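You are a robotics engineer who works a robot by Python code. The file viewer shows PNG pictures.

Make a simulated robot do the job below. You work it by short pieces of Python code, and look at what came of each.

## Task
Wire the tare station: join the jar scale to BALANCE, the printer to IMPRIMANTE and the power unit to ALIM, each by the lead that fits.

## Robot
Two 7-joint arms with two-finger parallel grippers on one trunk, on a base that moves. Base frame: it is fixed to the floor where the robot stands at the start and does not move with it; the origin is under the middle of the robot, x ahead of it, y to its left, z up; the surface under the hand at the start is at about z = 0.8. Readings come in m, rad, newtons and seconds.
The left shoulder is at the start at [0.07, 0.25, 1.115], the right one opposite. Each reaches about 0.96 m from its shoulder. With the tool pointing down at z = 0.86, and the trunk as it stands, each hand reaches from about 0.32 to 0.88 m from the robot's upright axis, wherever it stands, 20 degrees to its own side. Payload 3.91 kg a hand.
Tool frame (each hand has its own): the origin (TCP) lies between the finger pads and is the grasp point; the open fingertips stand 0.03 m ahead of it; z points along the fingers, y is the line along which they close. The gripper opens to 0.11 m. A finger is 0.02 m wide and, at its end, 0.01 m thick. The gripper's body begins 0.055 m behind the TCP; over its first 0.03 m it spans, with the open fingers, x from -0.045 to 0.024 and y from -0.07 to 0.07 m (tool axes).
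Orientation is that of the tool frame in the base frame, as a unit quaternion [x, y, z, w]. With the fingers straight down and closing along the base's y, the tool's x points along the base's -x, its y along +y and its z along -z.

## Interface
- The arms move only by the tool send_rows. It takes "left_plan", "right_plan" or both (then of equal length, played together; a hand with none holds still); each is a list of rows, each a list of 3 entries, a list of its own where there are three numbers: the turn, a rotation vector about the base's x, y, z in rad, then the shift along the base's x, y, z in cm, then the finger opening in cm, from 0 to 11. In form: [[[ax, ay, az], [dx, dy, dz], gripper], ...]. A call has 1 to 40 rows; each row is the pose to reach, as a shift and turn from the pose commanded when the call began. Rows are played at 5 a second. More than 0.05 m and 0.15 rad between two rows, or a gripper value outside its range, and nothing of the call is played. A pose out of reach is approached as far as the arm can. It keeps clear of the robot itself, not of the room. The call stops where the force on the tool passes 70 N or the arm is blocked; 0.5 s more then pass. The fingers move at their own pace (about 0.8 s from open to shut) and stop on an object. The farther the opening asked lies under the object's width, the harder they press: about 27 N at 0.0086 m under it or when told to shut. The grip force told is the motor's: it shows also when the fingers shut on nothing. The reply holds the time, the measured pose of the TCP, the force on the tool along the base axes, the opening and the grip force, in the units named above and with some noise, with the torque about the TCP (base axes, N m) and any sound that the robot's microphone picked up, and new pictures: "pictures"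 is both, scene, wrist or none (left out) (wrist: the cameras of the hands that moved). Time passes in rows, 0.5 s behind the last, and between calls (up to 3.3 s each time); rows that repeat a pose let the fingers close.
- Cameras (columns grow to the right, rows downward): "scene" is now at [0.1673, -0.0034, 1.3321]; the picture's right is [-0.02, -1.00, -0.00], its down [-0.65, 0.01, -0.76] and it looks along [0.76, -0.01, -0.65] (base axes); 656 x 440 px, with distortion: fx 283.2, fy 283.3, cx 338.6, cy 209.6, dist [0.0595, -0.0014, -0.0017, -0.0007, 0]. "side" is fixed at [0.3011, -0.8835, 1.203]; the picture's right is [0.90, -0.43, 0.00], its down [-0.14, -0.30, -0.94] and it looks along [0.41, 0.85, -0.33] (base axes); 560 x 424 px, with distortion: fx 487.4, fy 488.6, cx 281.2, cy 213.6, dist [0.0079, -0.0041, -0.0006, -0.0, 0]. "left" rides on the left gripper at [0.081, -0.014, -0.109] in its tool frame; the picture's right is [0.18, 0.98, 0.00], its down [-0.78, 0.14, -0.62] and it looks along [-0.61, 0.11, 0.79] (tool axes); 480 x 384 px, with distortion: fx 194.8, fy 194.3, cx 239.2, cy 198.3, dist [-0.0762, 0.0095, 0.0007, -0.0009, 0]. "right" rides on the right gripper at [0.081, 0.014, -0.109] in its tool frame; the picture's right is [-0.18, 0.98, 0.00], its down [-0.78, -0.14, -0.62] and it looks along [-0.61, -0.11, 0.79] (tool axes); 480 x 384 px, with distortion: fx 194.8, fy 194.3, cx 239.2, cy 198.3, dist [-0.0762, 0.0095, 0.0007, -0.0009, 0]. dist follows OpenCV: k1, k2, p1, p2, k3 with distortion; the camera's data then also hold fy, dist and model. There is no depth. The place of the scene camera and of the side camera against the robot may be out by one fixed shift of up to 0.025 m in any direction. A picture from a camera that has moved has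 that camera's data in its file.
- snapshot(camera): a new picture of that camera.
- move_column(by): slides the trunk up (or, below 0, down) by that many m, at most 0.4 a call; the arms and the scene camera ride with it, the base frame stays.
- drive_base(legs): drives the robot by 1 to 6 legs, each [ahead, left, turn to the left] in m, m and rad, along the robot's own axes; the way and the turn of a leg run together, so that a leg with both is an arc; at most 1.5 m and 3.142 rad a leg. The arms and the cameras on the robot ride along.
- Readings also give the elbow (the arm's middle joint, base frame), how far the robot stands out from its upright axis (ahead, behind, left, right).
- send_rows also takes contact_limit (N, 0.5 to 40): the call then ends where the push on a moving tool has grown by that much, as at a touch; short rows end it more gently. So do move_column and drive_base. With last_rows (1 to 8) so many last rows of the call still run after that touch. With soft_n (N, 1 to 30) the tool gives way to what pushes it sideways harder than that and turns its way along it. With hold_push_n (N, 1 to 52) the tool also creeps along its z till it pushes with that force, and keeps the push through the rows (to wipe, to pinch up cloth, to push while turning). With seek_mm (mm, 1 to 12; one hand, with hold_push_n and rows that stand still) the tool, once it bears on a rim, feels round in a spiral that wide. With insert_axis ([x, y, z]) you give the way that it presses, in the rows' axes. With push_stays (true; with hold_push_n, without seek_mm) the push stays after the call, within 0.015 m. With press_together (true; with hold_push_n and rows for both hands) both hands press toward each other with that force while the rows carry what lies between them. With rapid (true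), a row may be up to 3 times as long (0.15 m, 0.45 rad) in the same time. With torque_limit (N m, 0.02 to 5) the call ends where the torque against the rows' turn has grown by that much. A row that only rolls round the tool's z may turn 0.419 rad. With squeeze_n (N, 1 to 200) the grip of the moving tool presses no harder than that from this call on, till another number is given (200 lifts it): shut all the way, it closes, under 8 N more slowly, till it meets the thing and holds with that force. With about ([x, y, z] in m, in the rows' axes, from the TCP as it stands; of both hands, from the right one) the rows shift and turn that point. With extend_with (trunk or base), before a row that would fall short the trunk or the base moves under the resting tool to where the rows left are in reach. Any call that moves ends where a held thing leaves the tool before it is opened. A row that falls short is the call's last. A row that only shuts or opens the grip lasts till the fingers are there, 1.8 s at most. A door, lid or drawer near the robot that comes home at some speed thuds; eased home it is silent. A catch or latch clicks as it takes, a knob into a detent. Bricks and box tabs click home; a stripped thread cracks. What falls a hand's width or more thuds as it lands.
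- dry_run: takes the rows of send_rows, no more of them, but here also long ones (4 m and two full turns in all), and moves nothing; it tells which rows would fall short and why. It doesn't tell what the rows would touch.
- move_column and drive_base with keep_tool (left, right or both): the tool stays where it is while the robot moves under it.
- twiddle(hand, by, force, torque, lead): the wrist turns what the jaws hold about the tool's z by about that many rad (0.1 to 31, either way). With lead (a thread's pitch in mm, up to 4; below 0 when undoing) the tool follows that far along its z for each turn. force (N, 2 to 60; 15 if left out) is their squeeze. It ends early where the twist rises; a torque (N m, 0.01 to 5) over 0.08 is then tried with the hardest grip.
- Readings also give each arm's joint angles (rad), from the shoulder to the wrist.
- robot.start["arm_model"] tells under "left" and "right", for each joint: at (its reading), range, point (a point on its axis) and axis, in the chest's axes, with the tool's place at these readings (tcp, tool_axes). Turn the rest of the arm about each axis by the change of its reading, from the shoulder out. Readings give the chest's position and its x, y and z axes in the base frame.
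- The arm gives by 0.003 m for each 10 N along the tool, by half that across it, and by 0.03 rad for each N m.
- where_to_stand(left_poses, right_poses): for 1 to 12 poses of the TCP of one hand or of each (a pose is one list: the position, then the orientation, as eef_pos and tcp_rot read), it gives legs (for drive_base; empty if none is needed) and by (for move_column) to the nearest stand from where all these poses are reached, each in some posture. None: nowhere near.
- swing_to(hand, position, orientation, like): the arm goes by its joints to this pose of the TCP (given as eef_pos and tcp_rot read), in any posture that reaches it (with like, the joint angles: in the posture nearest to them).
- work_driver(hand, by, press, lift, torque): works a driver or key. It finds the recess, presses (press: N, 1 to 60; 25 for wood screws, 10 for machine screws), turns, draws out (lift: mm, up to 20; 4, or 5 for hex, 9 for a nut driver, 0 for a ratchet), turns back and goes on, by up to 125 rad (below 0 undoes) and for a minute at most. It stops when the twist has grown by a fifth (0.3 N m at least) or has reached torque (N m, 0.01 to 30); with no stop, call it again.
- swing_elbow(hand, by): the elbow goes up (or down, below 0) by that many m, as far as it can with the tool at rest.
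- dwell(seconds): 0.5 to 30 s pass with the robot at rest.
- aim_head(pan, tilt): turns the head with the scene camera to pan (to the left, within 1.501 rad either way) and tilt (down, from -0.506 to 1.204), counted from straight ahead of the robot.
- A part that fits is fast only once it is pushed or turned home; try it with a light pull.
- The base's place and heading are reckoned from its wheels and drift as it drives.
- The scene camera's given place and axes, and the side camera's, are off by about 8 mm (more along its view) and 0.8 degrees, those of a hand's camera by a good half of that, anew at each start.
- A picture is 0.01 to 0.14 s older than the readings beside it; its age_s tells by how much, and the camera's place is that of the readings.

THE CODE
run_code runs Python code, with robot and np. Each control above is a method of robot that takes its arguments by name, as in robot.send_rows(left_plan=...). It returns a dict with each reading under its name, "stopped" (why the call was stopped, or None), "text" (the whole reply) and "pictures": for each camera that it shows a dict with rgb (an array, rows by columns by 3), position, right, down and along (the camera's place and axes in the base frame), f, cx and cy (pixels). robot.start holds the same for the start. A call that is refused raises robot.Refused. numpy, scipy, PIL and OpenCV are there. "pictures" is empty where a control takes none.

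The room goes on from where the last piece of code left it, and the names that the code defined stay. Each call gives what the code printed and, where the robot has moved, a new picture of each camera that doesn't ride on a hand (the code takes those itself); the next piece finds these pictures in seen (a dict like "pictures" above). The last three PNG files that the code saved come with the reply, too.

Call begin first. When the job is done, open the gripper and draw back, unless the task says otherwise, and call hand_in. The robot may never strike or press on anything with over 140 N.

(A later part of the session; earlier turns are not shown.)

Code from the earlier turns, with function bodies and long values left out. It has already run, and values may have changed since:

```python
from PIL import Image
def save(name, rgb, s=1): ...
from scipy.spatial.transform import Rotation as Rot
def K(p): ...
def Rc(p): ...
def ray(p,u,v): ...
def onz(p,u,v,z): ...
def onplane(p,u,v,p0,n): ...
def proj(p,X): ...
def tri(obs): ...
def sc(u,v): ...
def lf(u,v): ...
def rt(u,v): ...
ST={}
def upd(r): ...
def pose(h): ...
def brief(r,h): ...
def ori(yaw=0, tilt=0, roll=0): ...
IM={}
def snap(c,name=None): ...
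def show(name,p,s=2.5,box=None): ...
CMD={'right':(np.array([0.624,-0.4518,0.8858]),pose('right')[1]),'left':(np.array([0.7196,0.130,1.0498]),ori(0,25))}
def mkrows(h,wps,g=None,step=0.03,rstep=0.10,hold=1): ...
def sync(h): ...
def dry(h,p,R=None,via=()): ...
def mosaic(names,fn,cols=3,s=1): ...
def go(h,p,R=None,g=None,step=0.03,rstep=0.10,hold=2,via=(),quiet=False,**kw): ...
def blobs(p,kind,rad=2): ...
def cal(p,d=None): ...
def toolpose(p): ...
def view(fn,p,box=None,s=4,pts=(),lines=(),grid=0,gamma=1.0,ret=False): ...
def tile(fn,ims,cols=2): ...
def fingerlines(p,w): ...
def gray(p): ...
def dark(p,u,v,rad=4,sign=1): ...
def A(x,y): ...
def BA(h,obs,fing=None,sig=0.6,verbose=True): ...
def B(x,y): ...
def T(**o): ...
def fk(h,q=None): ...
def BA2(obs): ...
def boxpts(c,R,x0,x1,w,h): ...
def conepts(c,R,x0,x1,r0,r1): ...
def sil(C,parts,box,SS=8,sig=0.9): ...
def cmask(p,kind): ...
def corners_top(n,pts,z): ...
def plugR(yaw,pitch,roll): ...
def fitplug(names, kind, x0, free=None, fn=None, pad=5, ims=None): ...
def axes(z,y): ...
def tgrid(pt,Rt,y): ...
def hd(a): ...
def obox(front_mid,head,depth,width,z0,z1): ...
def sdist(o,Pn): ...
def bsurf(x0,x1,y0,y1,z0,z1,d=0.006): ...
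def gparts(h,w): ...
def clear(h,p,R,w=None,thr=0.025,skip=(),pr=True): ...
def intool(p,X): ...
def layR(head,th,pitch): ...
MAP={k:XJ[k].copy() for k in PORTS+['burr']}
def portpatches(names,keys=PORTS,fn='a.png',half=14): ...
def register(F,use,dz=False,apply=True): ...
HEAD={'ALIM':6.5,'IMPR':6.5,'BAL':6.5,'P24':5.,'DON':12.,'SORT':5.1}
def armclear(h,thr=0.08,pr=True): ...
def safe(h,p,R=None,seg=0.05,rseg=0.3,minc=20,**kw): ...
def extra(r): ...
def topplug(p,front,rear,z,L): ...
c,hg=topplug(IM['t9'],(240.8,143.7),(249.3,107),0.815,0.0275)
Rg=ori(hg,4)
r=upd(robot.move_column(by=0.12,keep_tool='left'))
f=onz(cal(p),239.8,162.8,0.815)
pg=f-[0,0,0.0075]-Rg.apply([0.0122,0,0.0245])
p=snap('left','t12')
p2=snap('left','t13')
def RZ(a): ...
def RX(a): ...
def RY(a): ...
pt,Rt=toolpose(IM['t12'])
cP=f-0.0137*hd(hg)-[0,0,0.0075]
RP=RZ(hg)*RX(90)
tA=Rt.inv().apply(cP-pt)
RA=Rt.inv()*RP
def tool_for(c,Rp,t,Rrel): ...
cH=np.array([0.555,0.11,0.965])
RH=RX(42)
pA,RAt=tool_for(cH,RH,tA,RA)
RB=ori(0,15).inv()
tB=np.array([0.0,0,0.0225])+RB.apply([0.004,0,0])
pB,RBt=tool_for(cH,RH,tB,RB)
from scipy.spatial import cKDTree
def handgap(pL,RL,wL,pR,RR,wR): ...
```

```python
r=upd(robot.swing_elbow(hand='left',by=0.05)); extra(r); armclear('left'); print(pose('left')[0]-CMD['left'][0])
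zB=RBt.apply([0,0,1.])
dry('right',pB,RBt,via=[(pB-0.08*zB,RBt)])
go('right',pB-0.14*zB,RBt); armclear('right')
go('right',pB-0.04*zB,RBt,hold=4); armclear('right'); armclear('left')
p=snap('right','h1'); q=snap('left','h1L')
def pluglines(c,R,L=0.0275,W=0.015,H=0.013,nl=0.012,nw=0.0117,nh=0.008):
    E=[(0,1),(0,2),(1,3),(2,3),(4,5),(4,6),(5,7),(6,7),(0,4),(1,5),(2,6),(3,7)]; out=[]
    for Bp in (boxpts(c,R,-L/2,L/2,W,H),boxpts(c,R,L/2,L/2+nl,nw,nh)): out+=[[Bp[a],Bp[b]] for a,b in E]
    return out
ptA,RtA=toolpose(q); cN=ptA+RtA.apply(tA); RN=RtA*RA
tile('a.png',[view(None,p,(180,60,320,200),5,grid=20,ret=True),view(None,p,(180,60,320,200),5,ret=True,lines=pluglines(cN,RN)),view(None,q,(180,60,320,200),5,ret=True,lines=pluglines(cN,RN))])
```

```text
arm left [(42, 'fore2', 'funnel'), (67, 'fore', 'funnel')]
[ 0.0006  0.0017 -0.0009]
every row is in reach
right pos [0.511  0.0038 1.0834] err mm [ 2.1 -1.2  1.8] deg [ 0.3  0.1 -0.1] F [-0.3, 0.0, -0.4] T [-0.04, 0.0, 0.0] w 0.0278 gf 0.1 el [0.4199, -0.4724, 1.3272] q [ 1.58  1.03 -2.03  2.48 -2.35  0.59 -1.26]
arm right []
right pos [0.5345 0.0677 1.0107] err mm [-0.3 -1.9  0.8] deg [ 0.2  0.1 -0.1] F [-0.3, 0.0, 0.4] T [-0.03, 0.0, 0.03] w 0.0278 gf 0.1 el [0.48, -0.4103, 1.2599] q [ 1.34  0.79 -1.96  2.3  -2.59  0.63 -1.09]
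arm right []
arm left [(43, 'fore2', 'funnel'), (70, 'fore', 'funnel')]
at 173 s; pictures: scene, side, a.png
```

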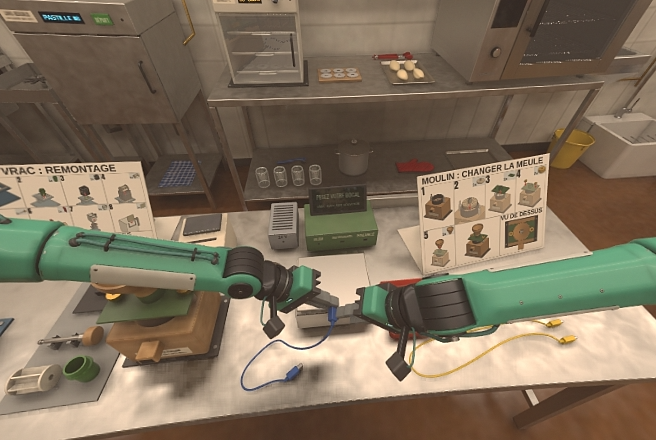

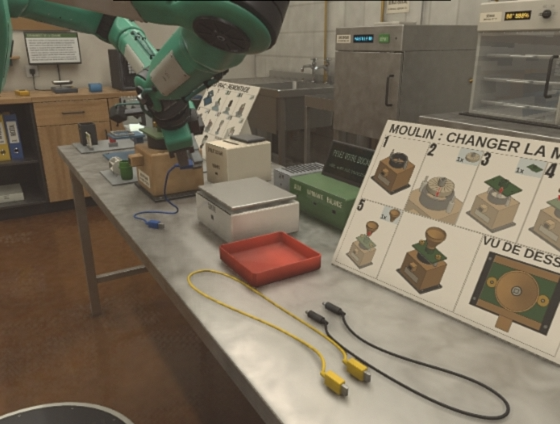

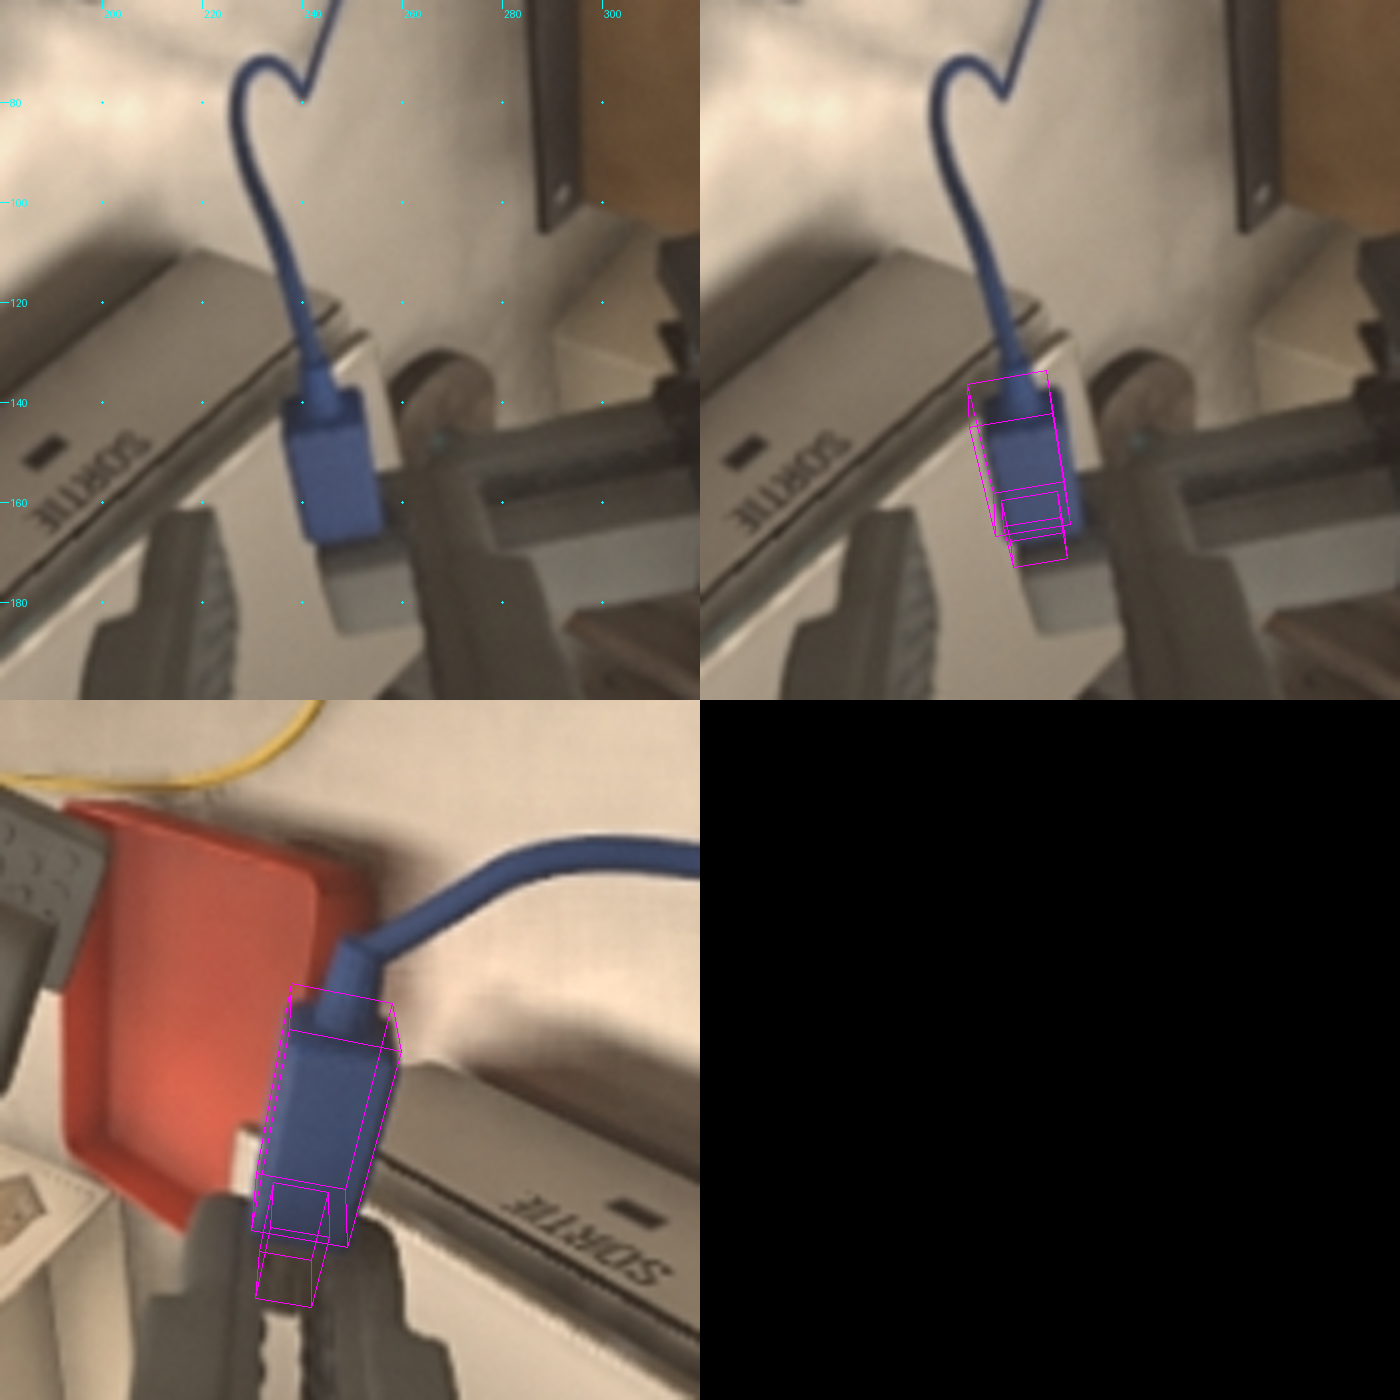

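```python
def cmask(p,kind):
    im=np.asarray(p['rgb']).astype(float); r,g,b=im[...,0],im[...,1],im[...,2]; s=r+g+b+1
    if kind=='b': return np.clip(((b-r)+13)/22,0,1)
    if kind=='y': return np.clip((((r+g)/2-b)/s-0.09)/(0.23-0.09),0,1)
def fitheld(pics,kind,c,R,dims,free=(0,1,2,3,4,5),ims=None):
    e=R.as_euler('ZYX'); x=fitplug(pics,kind,[*c,*e,*dims],free=list(free),ims=ims)
    return x[:3],plugR(*x[3:6])
ims=[]
c1,R1_=fitheld(['h1','h1L'],'b',cN,RN,(0.0275,0.015,0.013),ims=ims)
print('d in plug frame',RN.inv().apply(c1-cN)*1000,np.degrees((RN.inv()*R1_).as_rotvec()))
pB,RBt=tool_for(c1,RH,tB,RB); pB+=RH.apply([-0.001,0,0])
handgap(*pose('left'),0.007,pB,RBt,0.028); dry('right',pB,RBt)
go('right',pB-0.012*zB,RBt,step=0.01,hold=2)
p=snap('right','h2'); q=snap('left','h2L')
ims+=[view(None,w_,(190,100,290,200),3,ret=True) for w_ in(p,q)]
tile('a.png',[i.resize((600,600),Image.LANCZOS) for i in ims])
```

```text
c [0.558  0.1131 0.966 ] ypr [-0.1 -1.1 44.1] LWH [27.5 15.  13. ] rms 0.12
d in plug frame [1.6958 2.2206 0.1927] [ 1.9351 -0.764   0.8041]
hands [(5, 'fing', 'fing'), (13, 'rail', 'rail'), (25, 'hous', 'rail'), (29, 'hous', 'hous'), (29, 'rail', 'hous')]
every row is in reach
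right pos [0.5432 0.0904 0.9913] err mm [-0.9 -0.4  0.5] deg [ 0.2  0.1 -0.1] F [0.8, -0.2, 0.1] T [-0.03, 0.0, -0.01] w 0.0278 gf 0.0 el [0.4951, -0.388, 1.24] q [ 1.29  0.72 -1.93  2.23 -2.62  0.64 -1.08]
at 174 s; pictures: scene, side, a.png
```

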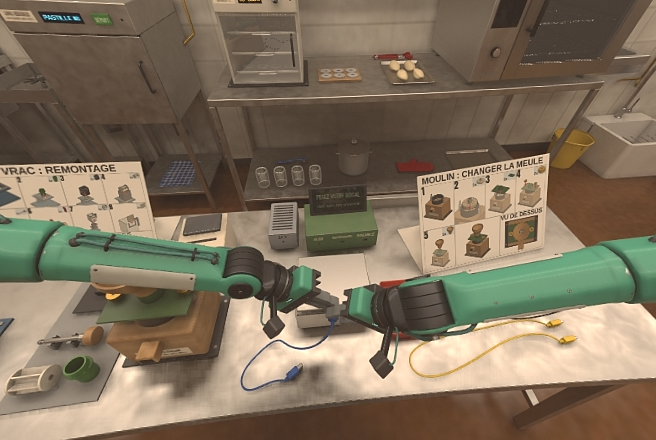

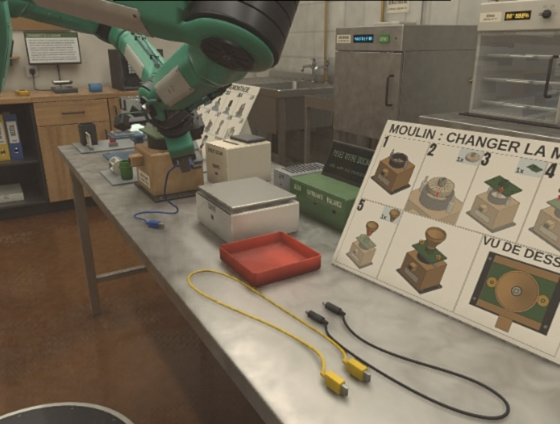

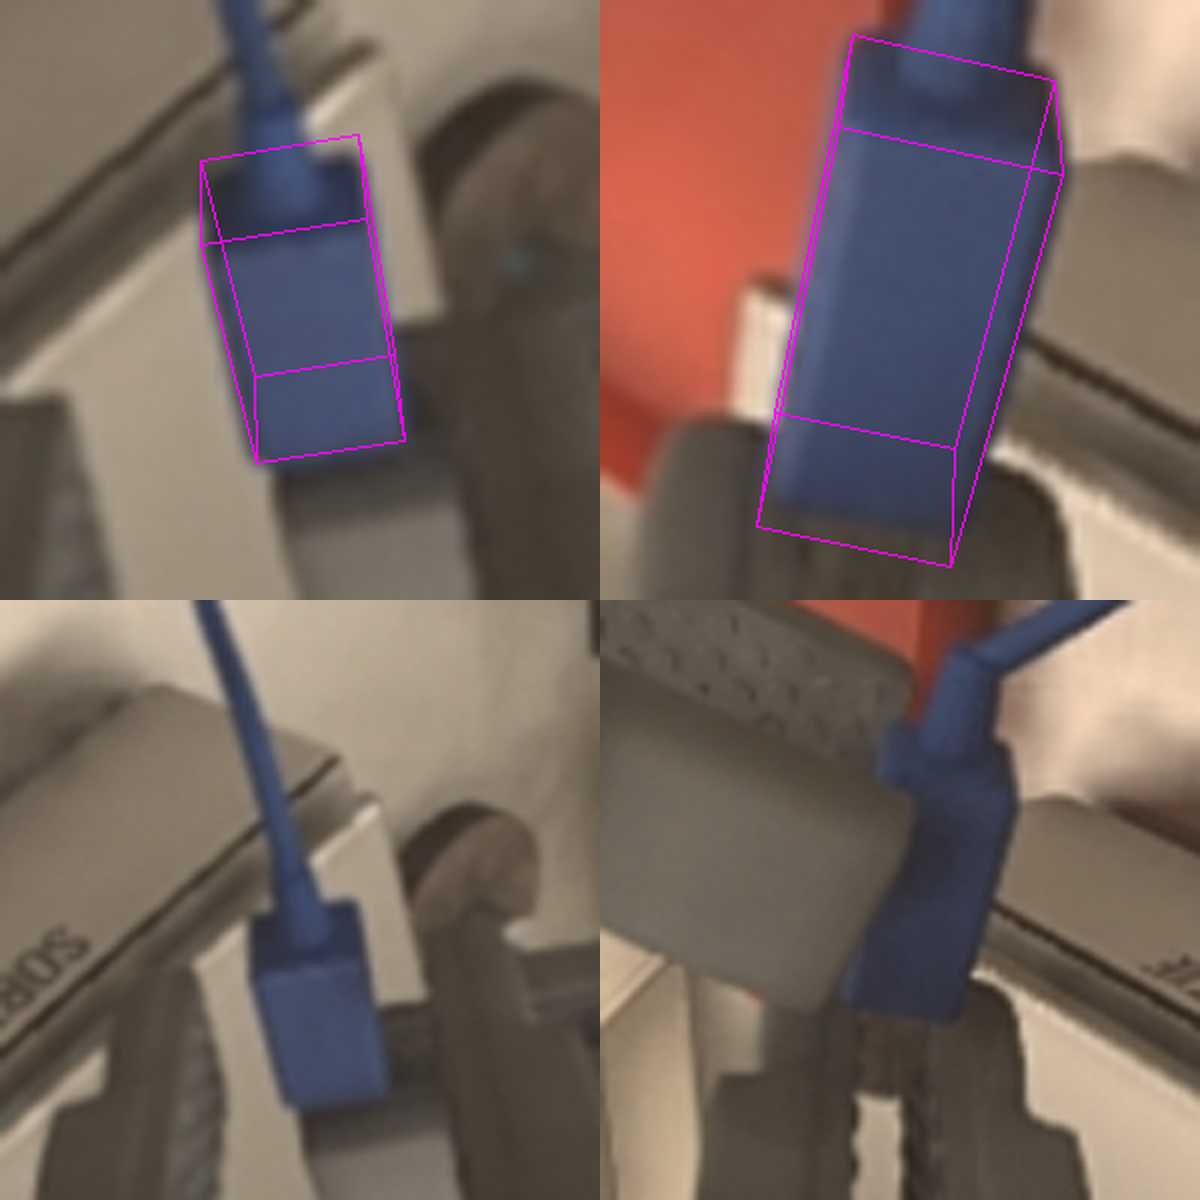

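```python
r=go('right',pB,RBt,step=0.004,hold=2,contact_limit=3)
if not r['stopped']:
    r=go('right',pB,RBt,g=0.0,hold=3,squeeze_n=200)
    print(r['left_wrist_force'],r['left_width'])
p=snap('right','h3'); q=snap('left','h3L')
tile('a.png',[view(None,w_,(190,100,290,200),6,ret=True,grid=10) for w_ in(p,q)])
```

```text
right pos [0.5481 0.0972 0.9825] err mm [ 0.9 -1.3  0.3] deg [ 0.2  0.1 -0.1] F [0.7, 0.1, 1.1] T [0.04, -0.02, 0.02] w 0.0278 gf 0.1 el [0.5007, -0.3801, 1.2335] q [ 1.28  0.69 -1.94  2.2  -2.63  0.63 -1.07]
right pos [0.5476 0.097  0.9827] err mm [ 0.4 -1.5  0.5] deg [ 0.2 -0.2 -0.3] F [1.4, 0.1, -0.2] T [-0.04, -0.05, -0.07] w 0.0151 gf 27.0 el [0.5001, -0.3771, 1.2355] q [ 1.28  0.7  -1.93  2.21 -2.64  0.64 -1.06]
[-1.0, 0.9, 1.4] 0.007
at 177 s; pictures: scene, side, a.png
```

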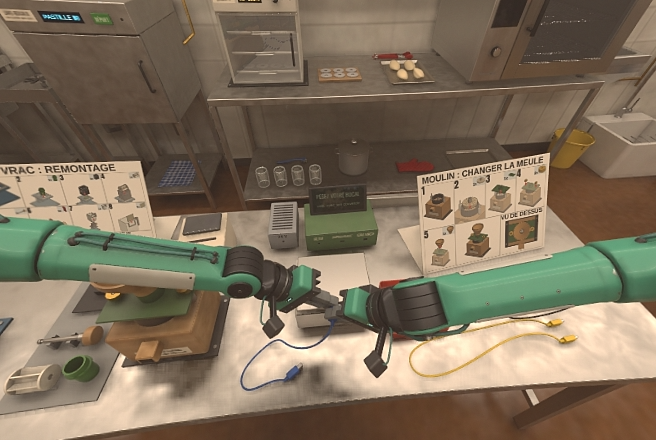

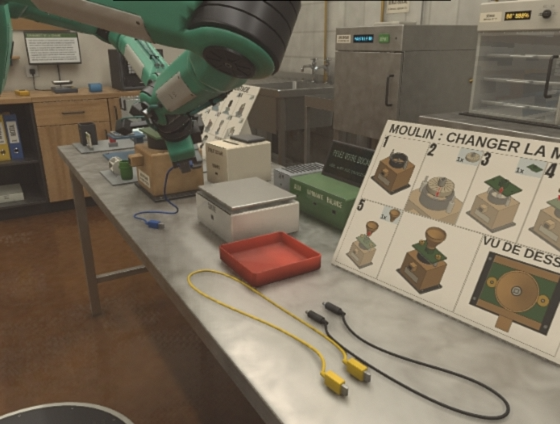

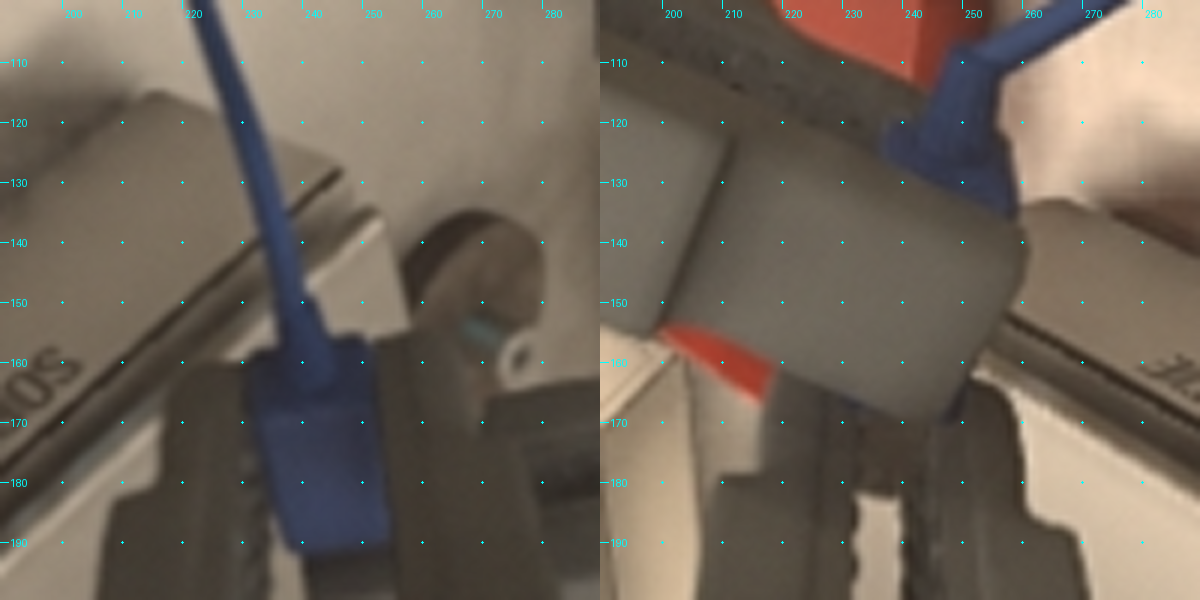

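```python
go('left',*CMD['left'],g=2.4,hold=1); armclear('left')
go('right',pB+[-0.022,0,0],RBt,step=0.008,hold=3)
p=snap('right','h4'); q=snap('left','h4L')
go('right',pB+[-0.035,-0.02,0.0],RX(-20)*RBt,step=0.008,hold=3)
p2=snap('right','h5'); q2=snap('left','h5L')
tile('a.png',[view(None,p,(200,130,290,220),7,ret=True,grid=10),view(None,q,(190,70,280,160),7,ret=True,grid=10),view(None,p2,(200,130,290,220),7,ret=True,grid=10),view(None,q2,(190,50,280,140),7,ret=True,grid=10)])
```

```text
left pos [0.5787 0.13   0.9814] err mm [-0.1  1.  -0.7] deg [ 0.1  0.2 -0.5] F [0.2, -0.6, 0.8] T [0.01, -0.02, 0.0] w 0.0242 gf 0.0 el [0.5023, 0.6015, 1.2651] q [ 1.39  0.69 -2.    2.02  1.28 -0.32  1.38]
arm left [(43, 'fore2', 'funnel'), (69, 'fore', 'funnel')]
right pos [0.5234 0.0971 0.983 ] err mm [-1.8 -1.4  0.8] deg [ 0.2 -0.1 -0.2] F [-0.1, -0.7, -0.1] T [-0.02, 0.03, 0.01] w 0.015 gf 26.7 el [0.4925, -0.3801, 1.2243] q [ 1.24  0.7  -1.93  2.26 -2.7   0.69 -1.03]
right pos [0.5119 0.0798 0.9823] err mm [-0.3  1.3  0.1] deg [ 0.2 -0.2 -0. ] F [0.3, 0.0, 0.5] T [0.02, 0.01, 0.01] w 0.015 gf 26.9 el [0.5386, -0.3333, 1.2661] q [ 1.41  0.56 -2.02  2.3  -2.48  1.03 -1.06]
at 180 s; pictures: scene, side, a.png
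```

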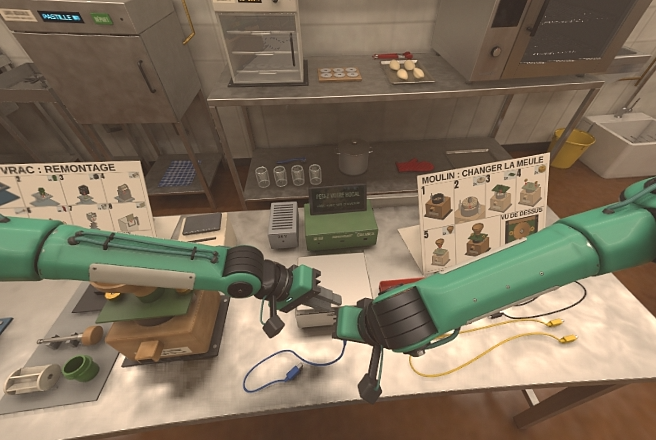

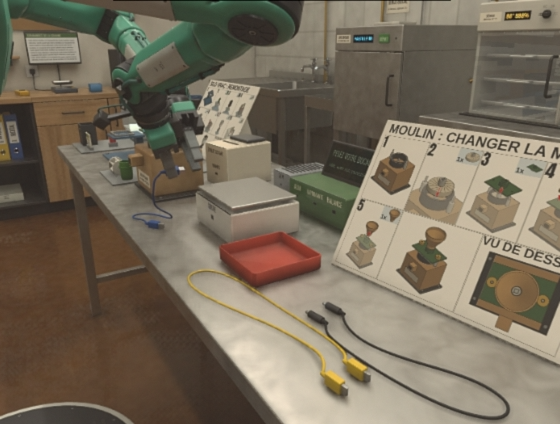

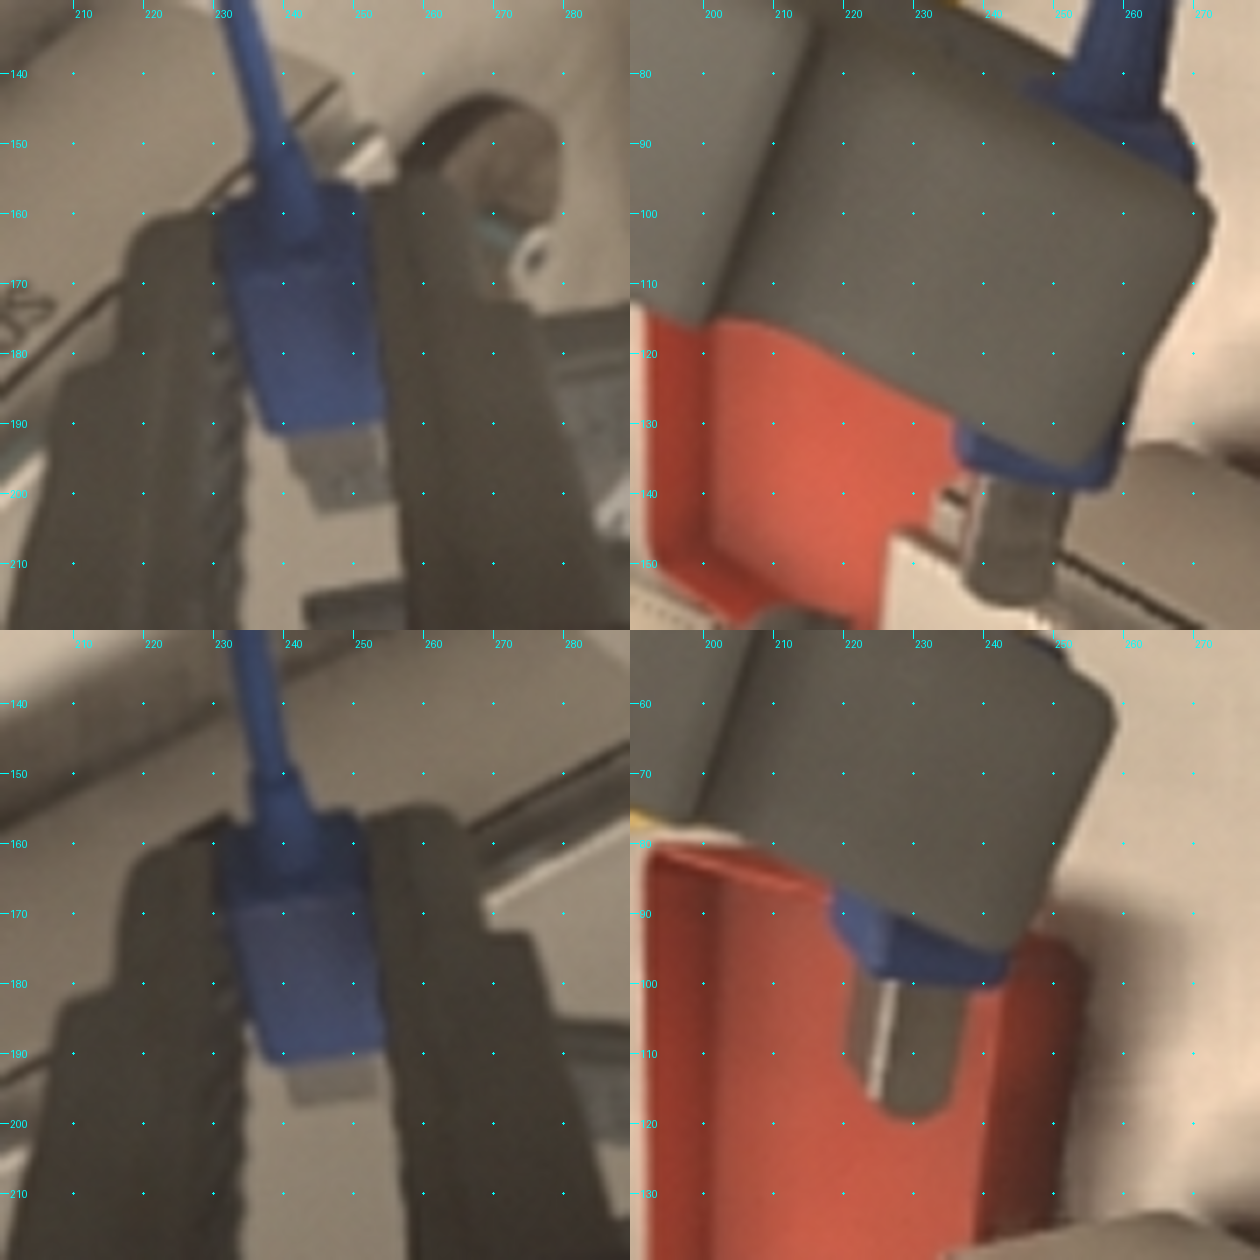

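```python
ptB,RtB=toolpose(IM['h3']); tB1=RtB.inv().apply(c1-ptB); print('plug in B',tB1*1000, np.degrees((RB.inv()*RtB.inv()*R1_).as_rotvec()))
tB1[1]=0
def overlay(pairs,t,Rrel,fn='a.png',half=45,s=7,**kw):
    ims=[]
    for n,nb in pairs:
        pt,Rt=toolpose(IM[nb]); c=pt+Rt.apply(t); R=Rt*Rrel; u,v=proj(cal(IM[n]),c)
        ims.append(view(None,IM[n],(u-half,v-half,u+half,v+half),s,ret=True,lines=pluglines(c,R,**kw),gamma=0.8))
    tile(fn,ims)
overlay([('h5','h5'),('h4L','h4'),('h5L','h5')],tB1,RB)
```

```text
plug in B [-3.9736 -1.8325 25.6838] [ 1.9259 -0.6652  0.7352]
at 180 s; pictures: a.png
```

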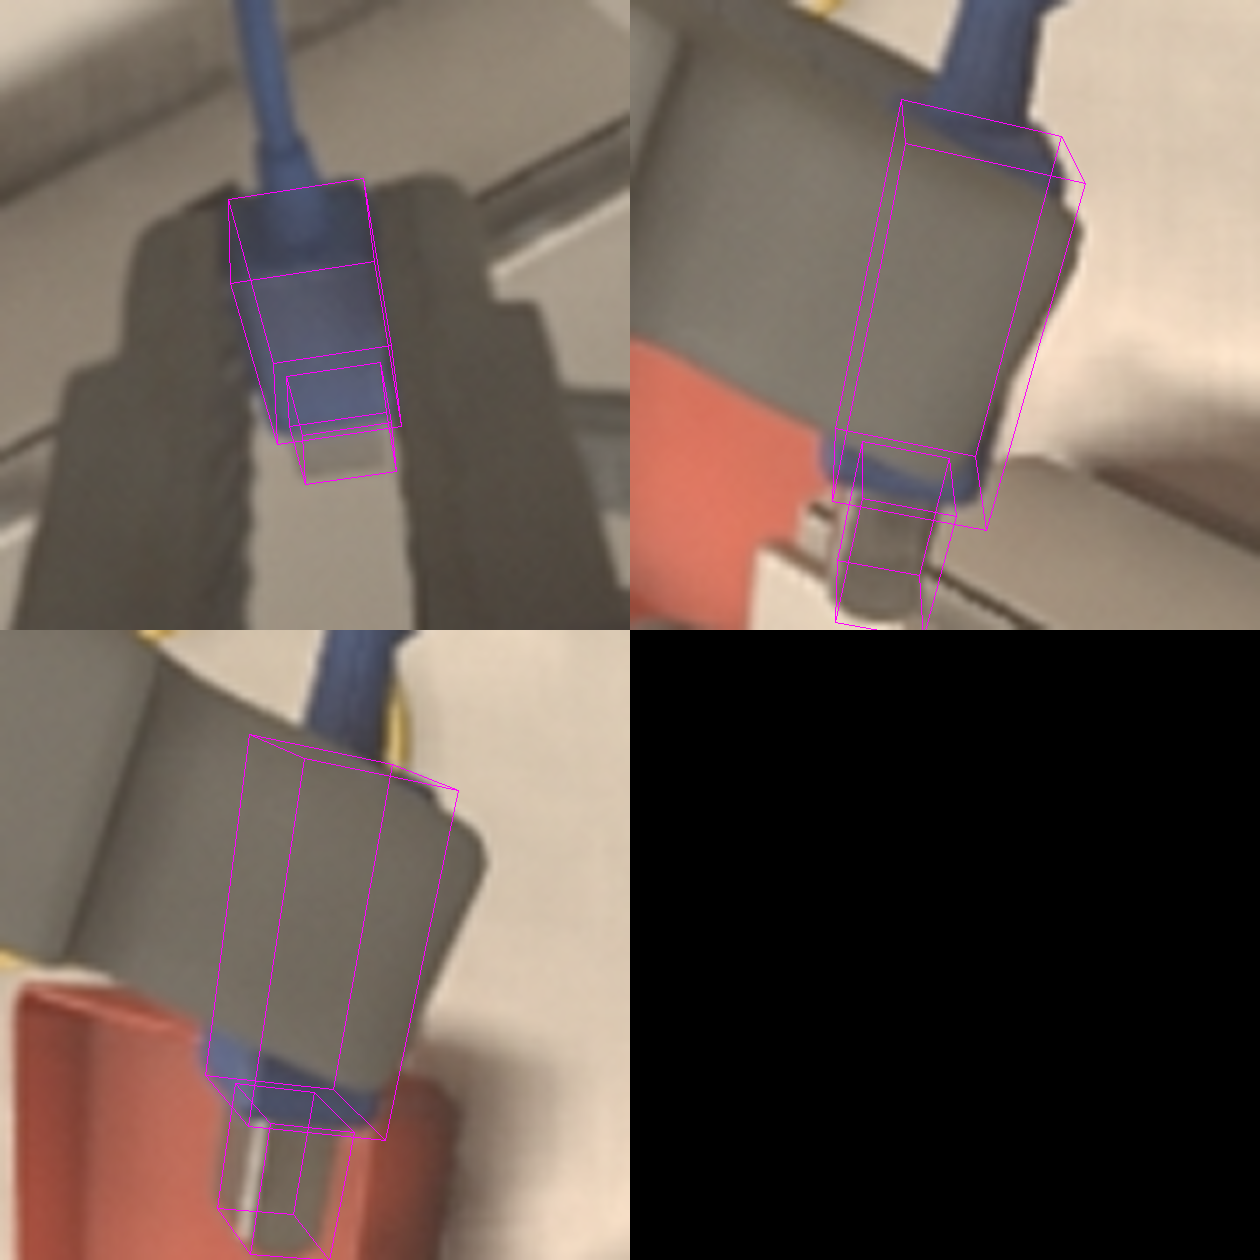

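```python
tB1=tB1+RB.apply([-0.0006,0,0.0007])
safe('left',[0.58,0.20,1.10],ori(0,0,-35),minc=25)
safe('left',[0.52,0.33,1.17],ori(-20,0,0),minc=25,seg=0.08)
HELD=dict(t=tB1,R=RB,L=0.0275,nl=0.012)
def at_port(k,gap,dy=0,dz=0,pitch=0,yaw=0):
    # gap: nose tip to the face (negative = inside)
    Rp=RZ(HEAD[k]+yaw)*RY(pitch); tip=MAP[k]+RZ(HEAD[k]).apply([-gap,dy,dz]); c=tip-Rp.apply([HELD['L']/2+HELD['nl'],0,0])
    return tool_for(c,Rp,HELD['t'],HELD['R'])
def tipstate(k,h='right',pr=True,tp=None):
    pt,Rt=pose(h) if tp is None else tp; Rp=Rt*HELD['R']; tip=pt+Rt.apply(HELD['t'])+Rp.apply([HELD['L']/2+HELD['nl'],0,0])
    d_=RZ(HEAD[k]).inv().apply(tip-MAP[k]); e=np.degrees((RZ(HEAD[k]).inv()*Rp).as_rotvec())
    if pr: print('tip rel port mm',(d_*1000).round(1),'rpy',e.round(1),'F port axes',RZ(HEAD[k]).inv().apply(ST[h+'_wrist_force']).round(1))
    return d_
MAP['SORT'][2]=0.8402
clear('right',*at_port('SORT',-0.012),0.015)
p_,R_=at_port('SORT',0.03)
go('right',p_+[0,0,0.06],R_,rstep=0.07); armclear('right')
go('right',p_,R_,step=0.015,hold=4); snap('right','i0')
go('right',*at_port('SORT',0.012),step=0.01,hold=4); snap('right','i1'); tipstate('SORT'); armclear('right')
def holelines(k,w,h):
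    R=RZ(HEAD[k]); return [[MAP[k]+R.apply([0,a*w/2,b*h/2]) for a,b in((1,1),(1,-1),(-1,-1),(-1,1),(1,1))]]
tile('a.png',[view(None,IM[n],(200,140,290,240),7,ret=True,lines=holelines('SORT',0.013,0.0093),gamma=0.7,grid=10) for n in('i0','i1')])
```

```text
left pos [0.5797 0.201  1.1001] err mm [-0.3  1.   0.1] deg [-0.2 -0.  -0.1] F [-0.4, -0.5, 1.0] T [0.0, 0.0, 0.02] w 0.0242 gf 0.0 el [0.4695, 0.648, 1.3683] q [ 1.7   0.83 -1.97  2.16  1.69 -0.68  1.19]
arm left []
left pos [0.5205 0.3308 1.1681] err mm [ 0.5  0.8 -1.9] deg [-0.2  0.3 -0.1] F [-0.2, 0.3, -0.1] T [0.02, 0.01, 0.02] w 0.0242 gf 0.0 el [0.4096, 0.6767, 1.4514] q [ 2.06  0.94 -2.06  2.37  1.72 -1.31  0.98]
arm left []
clear [(7, 'fing', 'scale')]
right pos [0.542  0.1009 0.9223] err mm [-0.6 -0.7 -1. ] deg [ 0.3  0.1 -0.1] F [-0.4, -0.1, 0.1] T [-0.01, -0.02, 0.03] w 0.015 gf 27.3 el [0.577, -0.2257, 1.2727] q [ 1.42  0.27 -2.11  2.02 -2.27  1.21 -1.23]
arm right []
right pos [0.5431 0.101  0.8636] err mm [ 0.5 -0.6  0.3] deg [ 0.3  0.1 -0.1] F [0.2, 0.0, 0.0] T [-0.04, -0.02, -0.01] w 0.015 gf 27.2 el [0.5732, -0.2123, 1.2355] q [ 1.32  0.24 -2.17  1.91 -2.36  1.14 -1.22]
right pos [0.5599 0.1033 0.8634] err mm [-0.6  0.1  0.1] deg [ 0.3  0.1 -0.1] F [-0.4, 1.0, -0.5] T [0.01, -0.02, -0.01] w 0.015 gf 27.3 el [0.5741, -0.2144, 1.2375] q [ 1.34  0.24 -2.16  1.87 -2.33  1.12 -1.26]
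tip rel port mm [-12.6   0.3   0.1] rpy [ 0.3  0.  -0.1] F port axes [-0.3  1.  -0.5]
arm right []
at 192 s; pictures: scene, side, a.png
```

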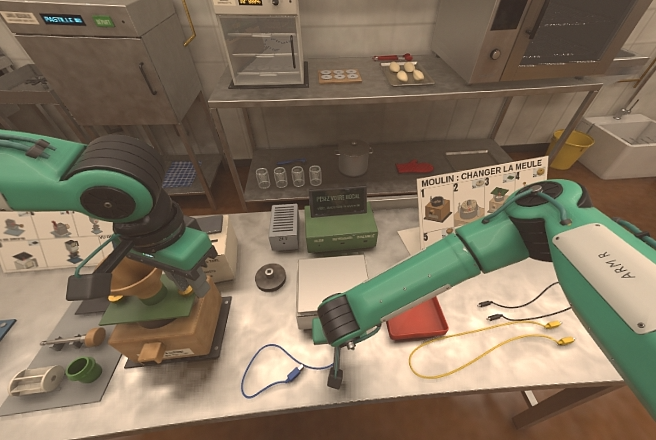

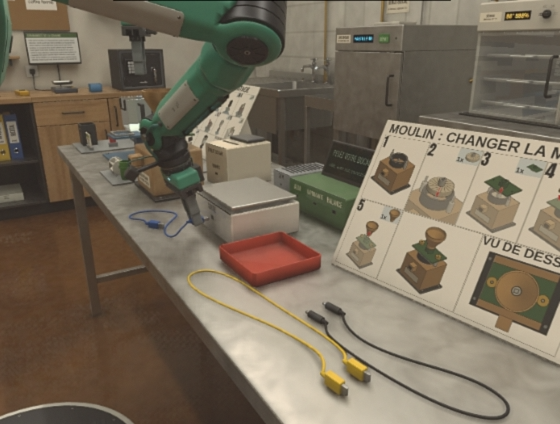

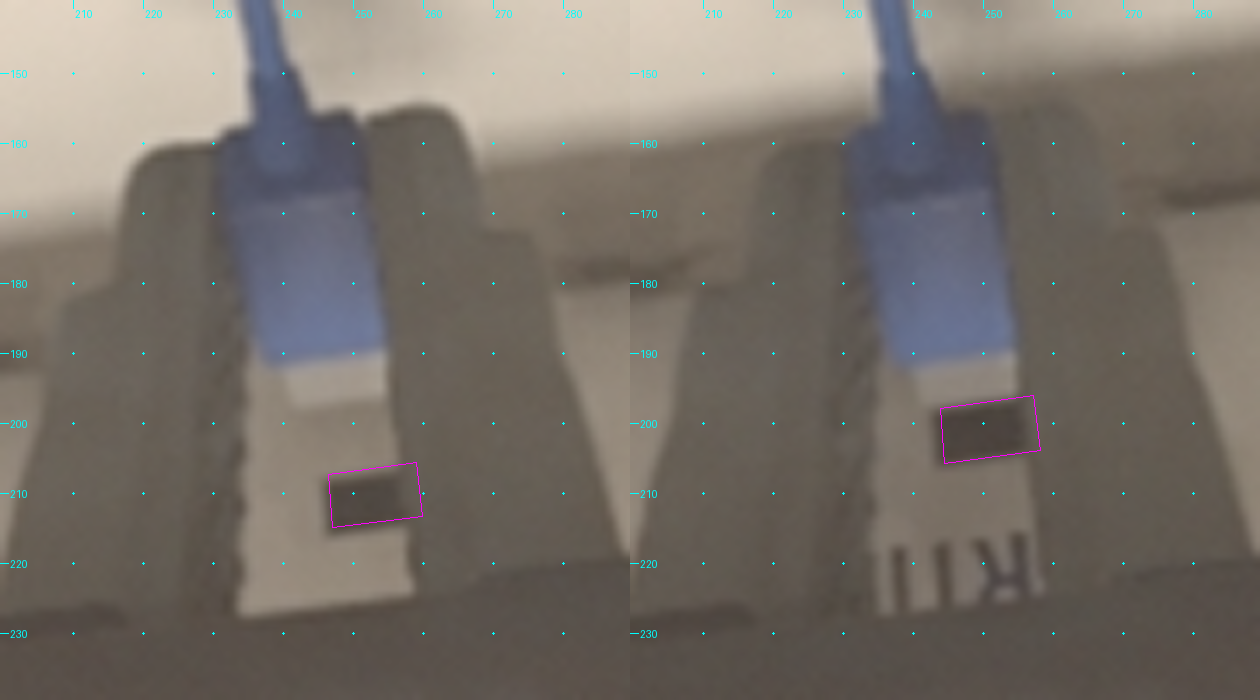

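```python
go('right',*at_port('SORT',0.003,dy=-0.0004,dz=0.0004),step=0.003,hold=3); tipstate('SORT')
snap('right','i2')
r=go('right',*at_port('SORT',-0.014,dy=-0.0004,dz=0.0004),step=0.001,hold=2,contact_limit=6); tipstate('SORT')
snap('right','i3')
tile('a.png',[view(None,IM[n],(200,140,290,240),7,ret=True,lines=holelines('SORT',0.013,0.0093),gamma=0.7,grid=10) for n in('i2','i3')])
```

```text
right pos [0.5697 0.1034 0.8634] err mm [ 0.2 -0.2 -0.3] deg [ 0.3  0.1 -0.1] F [-0.6, 0.2, 0.3] T [-0.01, -0.01, 0.0] w 0.015 gf 27.3 el [0.5757, -0.2154, 1.2402] q [ 1.34  0.24 -2.16  1.85 -2.31  1.1  -1.28]
tip rel port mm [-2.9 -0.5  0.1] rpy [ 0.3  0.  -0.1] F port axes [-0.6  0.3  0.3]
RESYNC stopped in row 13 (right hand): the force on the tool changed by as much as was asked; the commanded pose now lies on the row's line, as far along as the tool got [-0.0088 -0.0001 -0.0006] [0.0042 0.0031 0.0009]
right pos [0.5777 0.105  0.8631] err mm [-8.8 -0.1 -0.6] deg [0.2 0.2 0.1] F [-1.1, 1.4, -0.4] T [0.01, 0.09, 0.02] w 0.015 gf 26.6 el [0.5735, -0.2122, 1.2439] q [ 1.34  0.24 -2.15  1.83 -2.3   1.09 -1.3 ]
  >> stopped in row 13 (right hand): the force on the tool changed by as much as was asked; the commanded pose now lies on the row's line, as far along as the tool got
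tip rel port mm [ 5.2  0.4 -0.3] rpy [0.3 0.2 0.1] F port axes [-1.   1.5 -0.4]
at 197 s; pictures: scene, side, a.png
```

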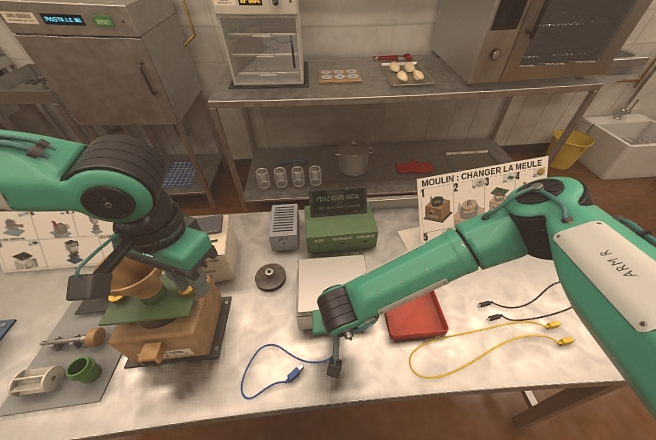

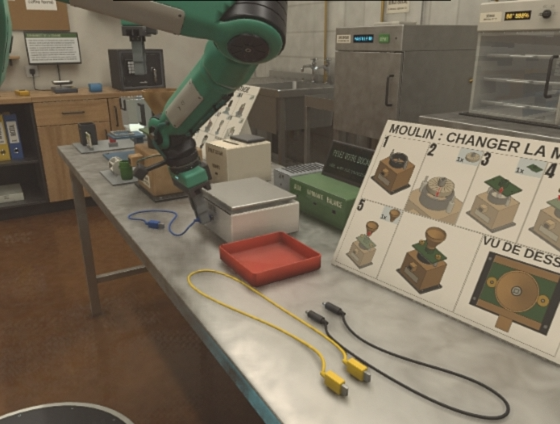

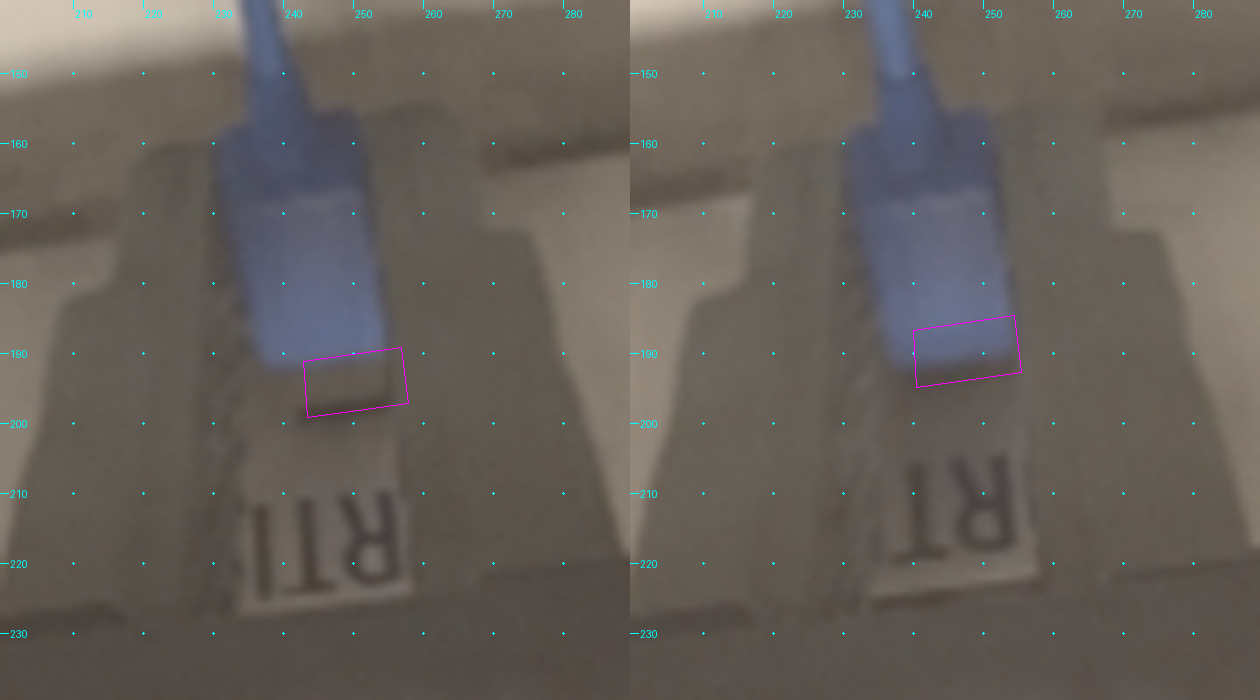

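```python
def push(k,step=0.001,n=10,fmax=15,h='right',dz=0,dy=0):
    a=hd(HEAD[k]); log=[]
    for i in range(n):
        r=go(h,CMD[h][0]+a*step,CMD[h][1],hold=2,quiet=True); d_=tipstate(k,h); 
        F=RZ(HEAD[k]).inv().apply(r[h+'_wrist_force']); log.append((d_[0],F[0]))
        if abs(F[0])>fmax or np.hypot(F[1],F[2])>10 or r['stopped']: break
    return log
lg=push('SORT',n=10,fmax=14)
snap('right','i4')
tile('a.png',[view(None,IM[n],(200,140,290,240),7,ret=True,lines=holelines('SORT',0.013,0.0093),gamma=0.7,grid=10) for n in('i3','i4')])
```

```text
tip rel port mm [ 5.1  0.5 -0.3] rpy [0.3 0.4 0.1] F port axes [-2.1  1.4 -0.1]
tip rel port mm [ 5.1  0.4 -0.3] rpy [0.2 0.4 0. ] F port axes [-4.8  0.8  0.4]
tip rel port mm [ 5.1  0.4 -0.3] rpy [0.2 0.4 0. ] F port axes [-4.6 -0.5  0. ]
tip rel port mm [ 5.2  0.4 -0.3] rpy [0.2 0.5 0. ] F port axes [-6.8  0.5  0.6]
tip rel port mm [ 5.5  0.4 -0.4] rpy [ 0.1  0.6 -0.2] F port axes [-8.3 -0.7 -0.7]
tip rel port mm [ 6.9 -0.7 -0.1] rpy [ 0.2  0.7 -0.1] F port axes [-9.9  0.8 -0.4]
tip rel port mm [ 7.  -0.6 -0.2] rpy [0.2 0.8 0.2] F port axes [-10.3   0.6   0.3]
tip rel port mm [7.1 0.6 0.1] rpy [0.3 0.7 0.2] F port axes [-11.8   0.6   0. ]
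tip rel port mm [7.2 0.6 0.1] rpy [0.3 0.7 0.2] F port axes [-12.4   0.9   0.5]
  >> heard: snap
tip rel port mm [10.9  0.1  0. ] rpy [ 0.2  0.6 -0.1] F port axes [-8.4 -0.1  0.1]
at 204 s; pictures: scene, side, a.png
```

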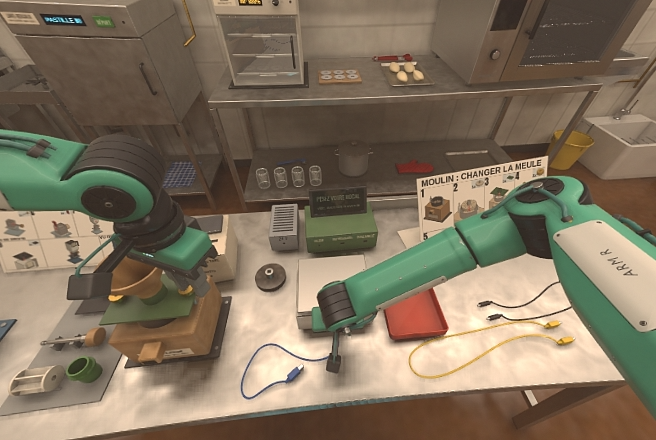

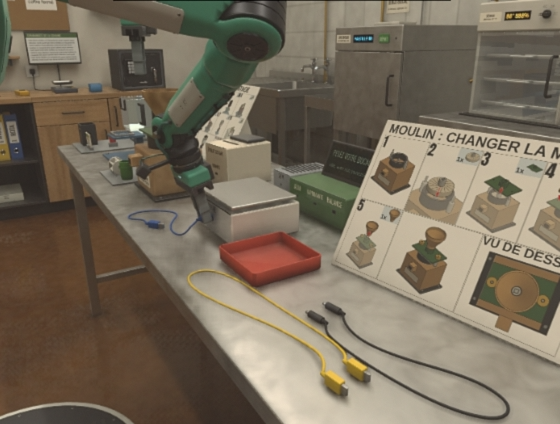

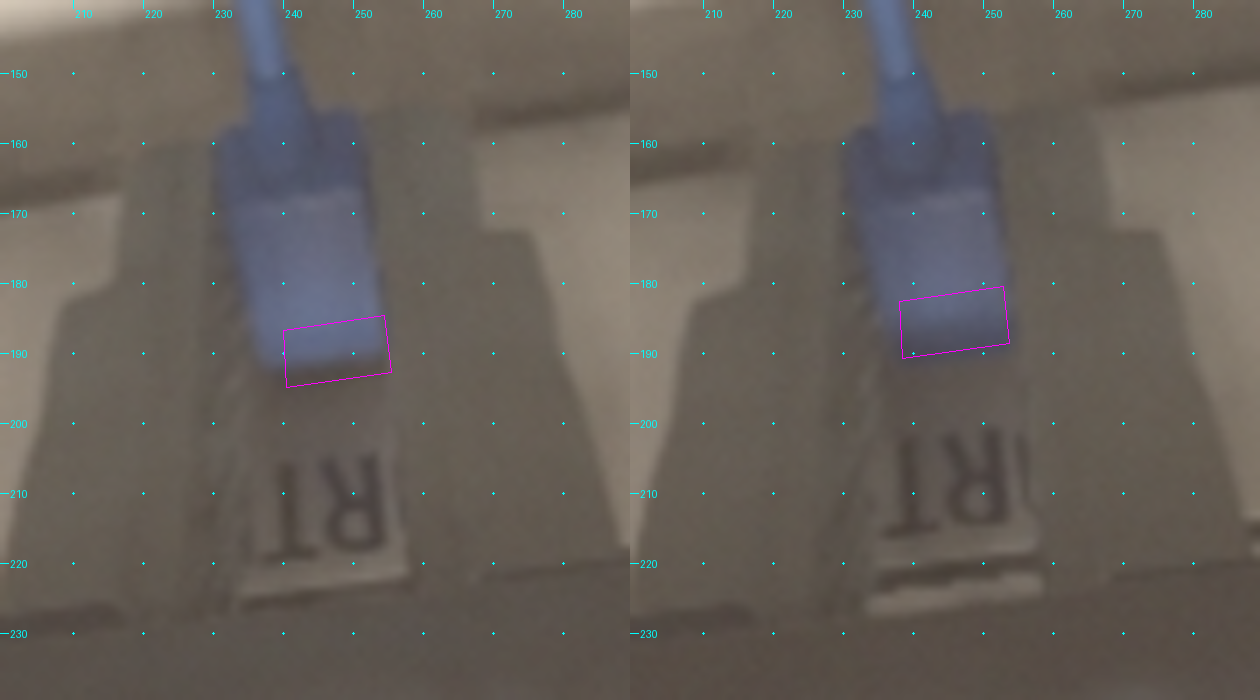

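```python
lg=push('SORT',n=3,fmax=14)
print('relax'); 
def relax(k,h='right',to=0.0,maxn=14):
    a=hd(HEAD[k])
    for i in range(maxn):
        F=RZ(HEAD[k]).inv().apply(ST[h+'_wrist_force'])[0]
        if F>to-0.7: break
        st=float(np.clip((to-F)/3000,0.0007,0.003))
        go(h,CMD[h][0]-a*st,CMD[h][1],hold=3,quiet=True); tipstate(k,h)
relax('SORT',to=3.5)
```

```text
tip rel port mm [11.3  0.2  0.1] rpy [0.3 0.6 0.1] F port axes [-10.2   0.8   0.2]
tip rel port mm [11.4  0.1  0.1] rpy [0.2 0.7 0.2] F port axes [-12.5   0.3   0. ]
tip rel port mm [11.7  0.7 -0.3] rpy [0.2 0.8 0.2] F port axes [-14.6  -0.3   0.6]
relax
tip rel port mm [11.7  0.8 -0.4] rpy [0.3 0.6 0.2] F port axes [-8.6 -0.1 -0.1]
tip rel port mm [11.6  0.7 -0.4] rpy [0.2 0.5 0. ] F port axes [-4.2  1.   0.2]
tip rel port mm [11.6  0.7 -0.3] rpy [ 0.3  0.  -0.1] F port axes [2.8 0.1 0.1]
at 209 s; pictures: scene, side
```

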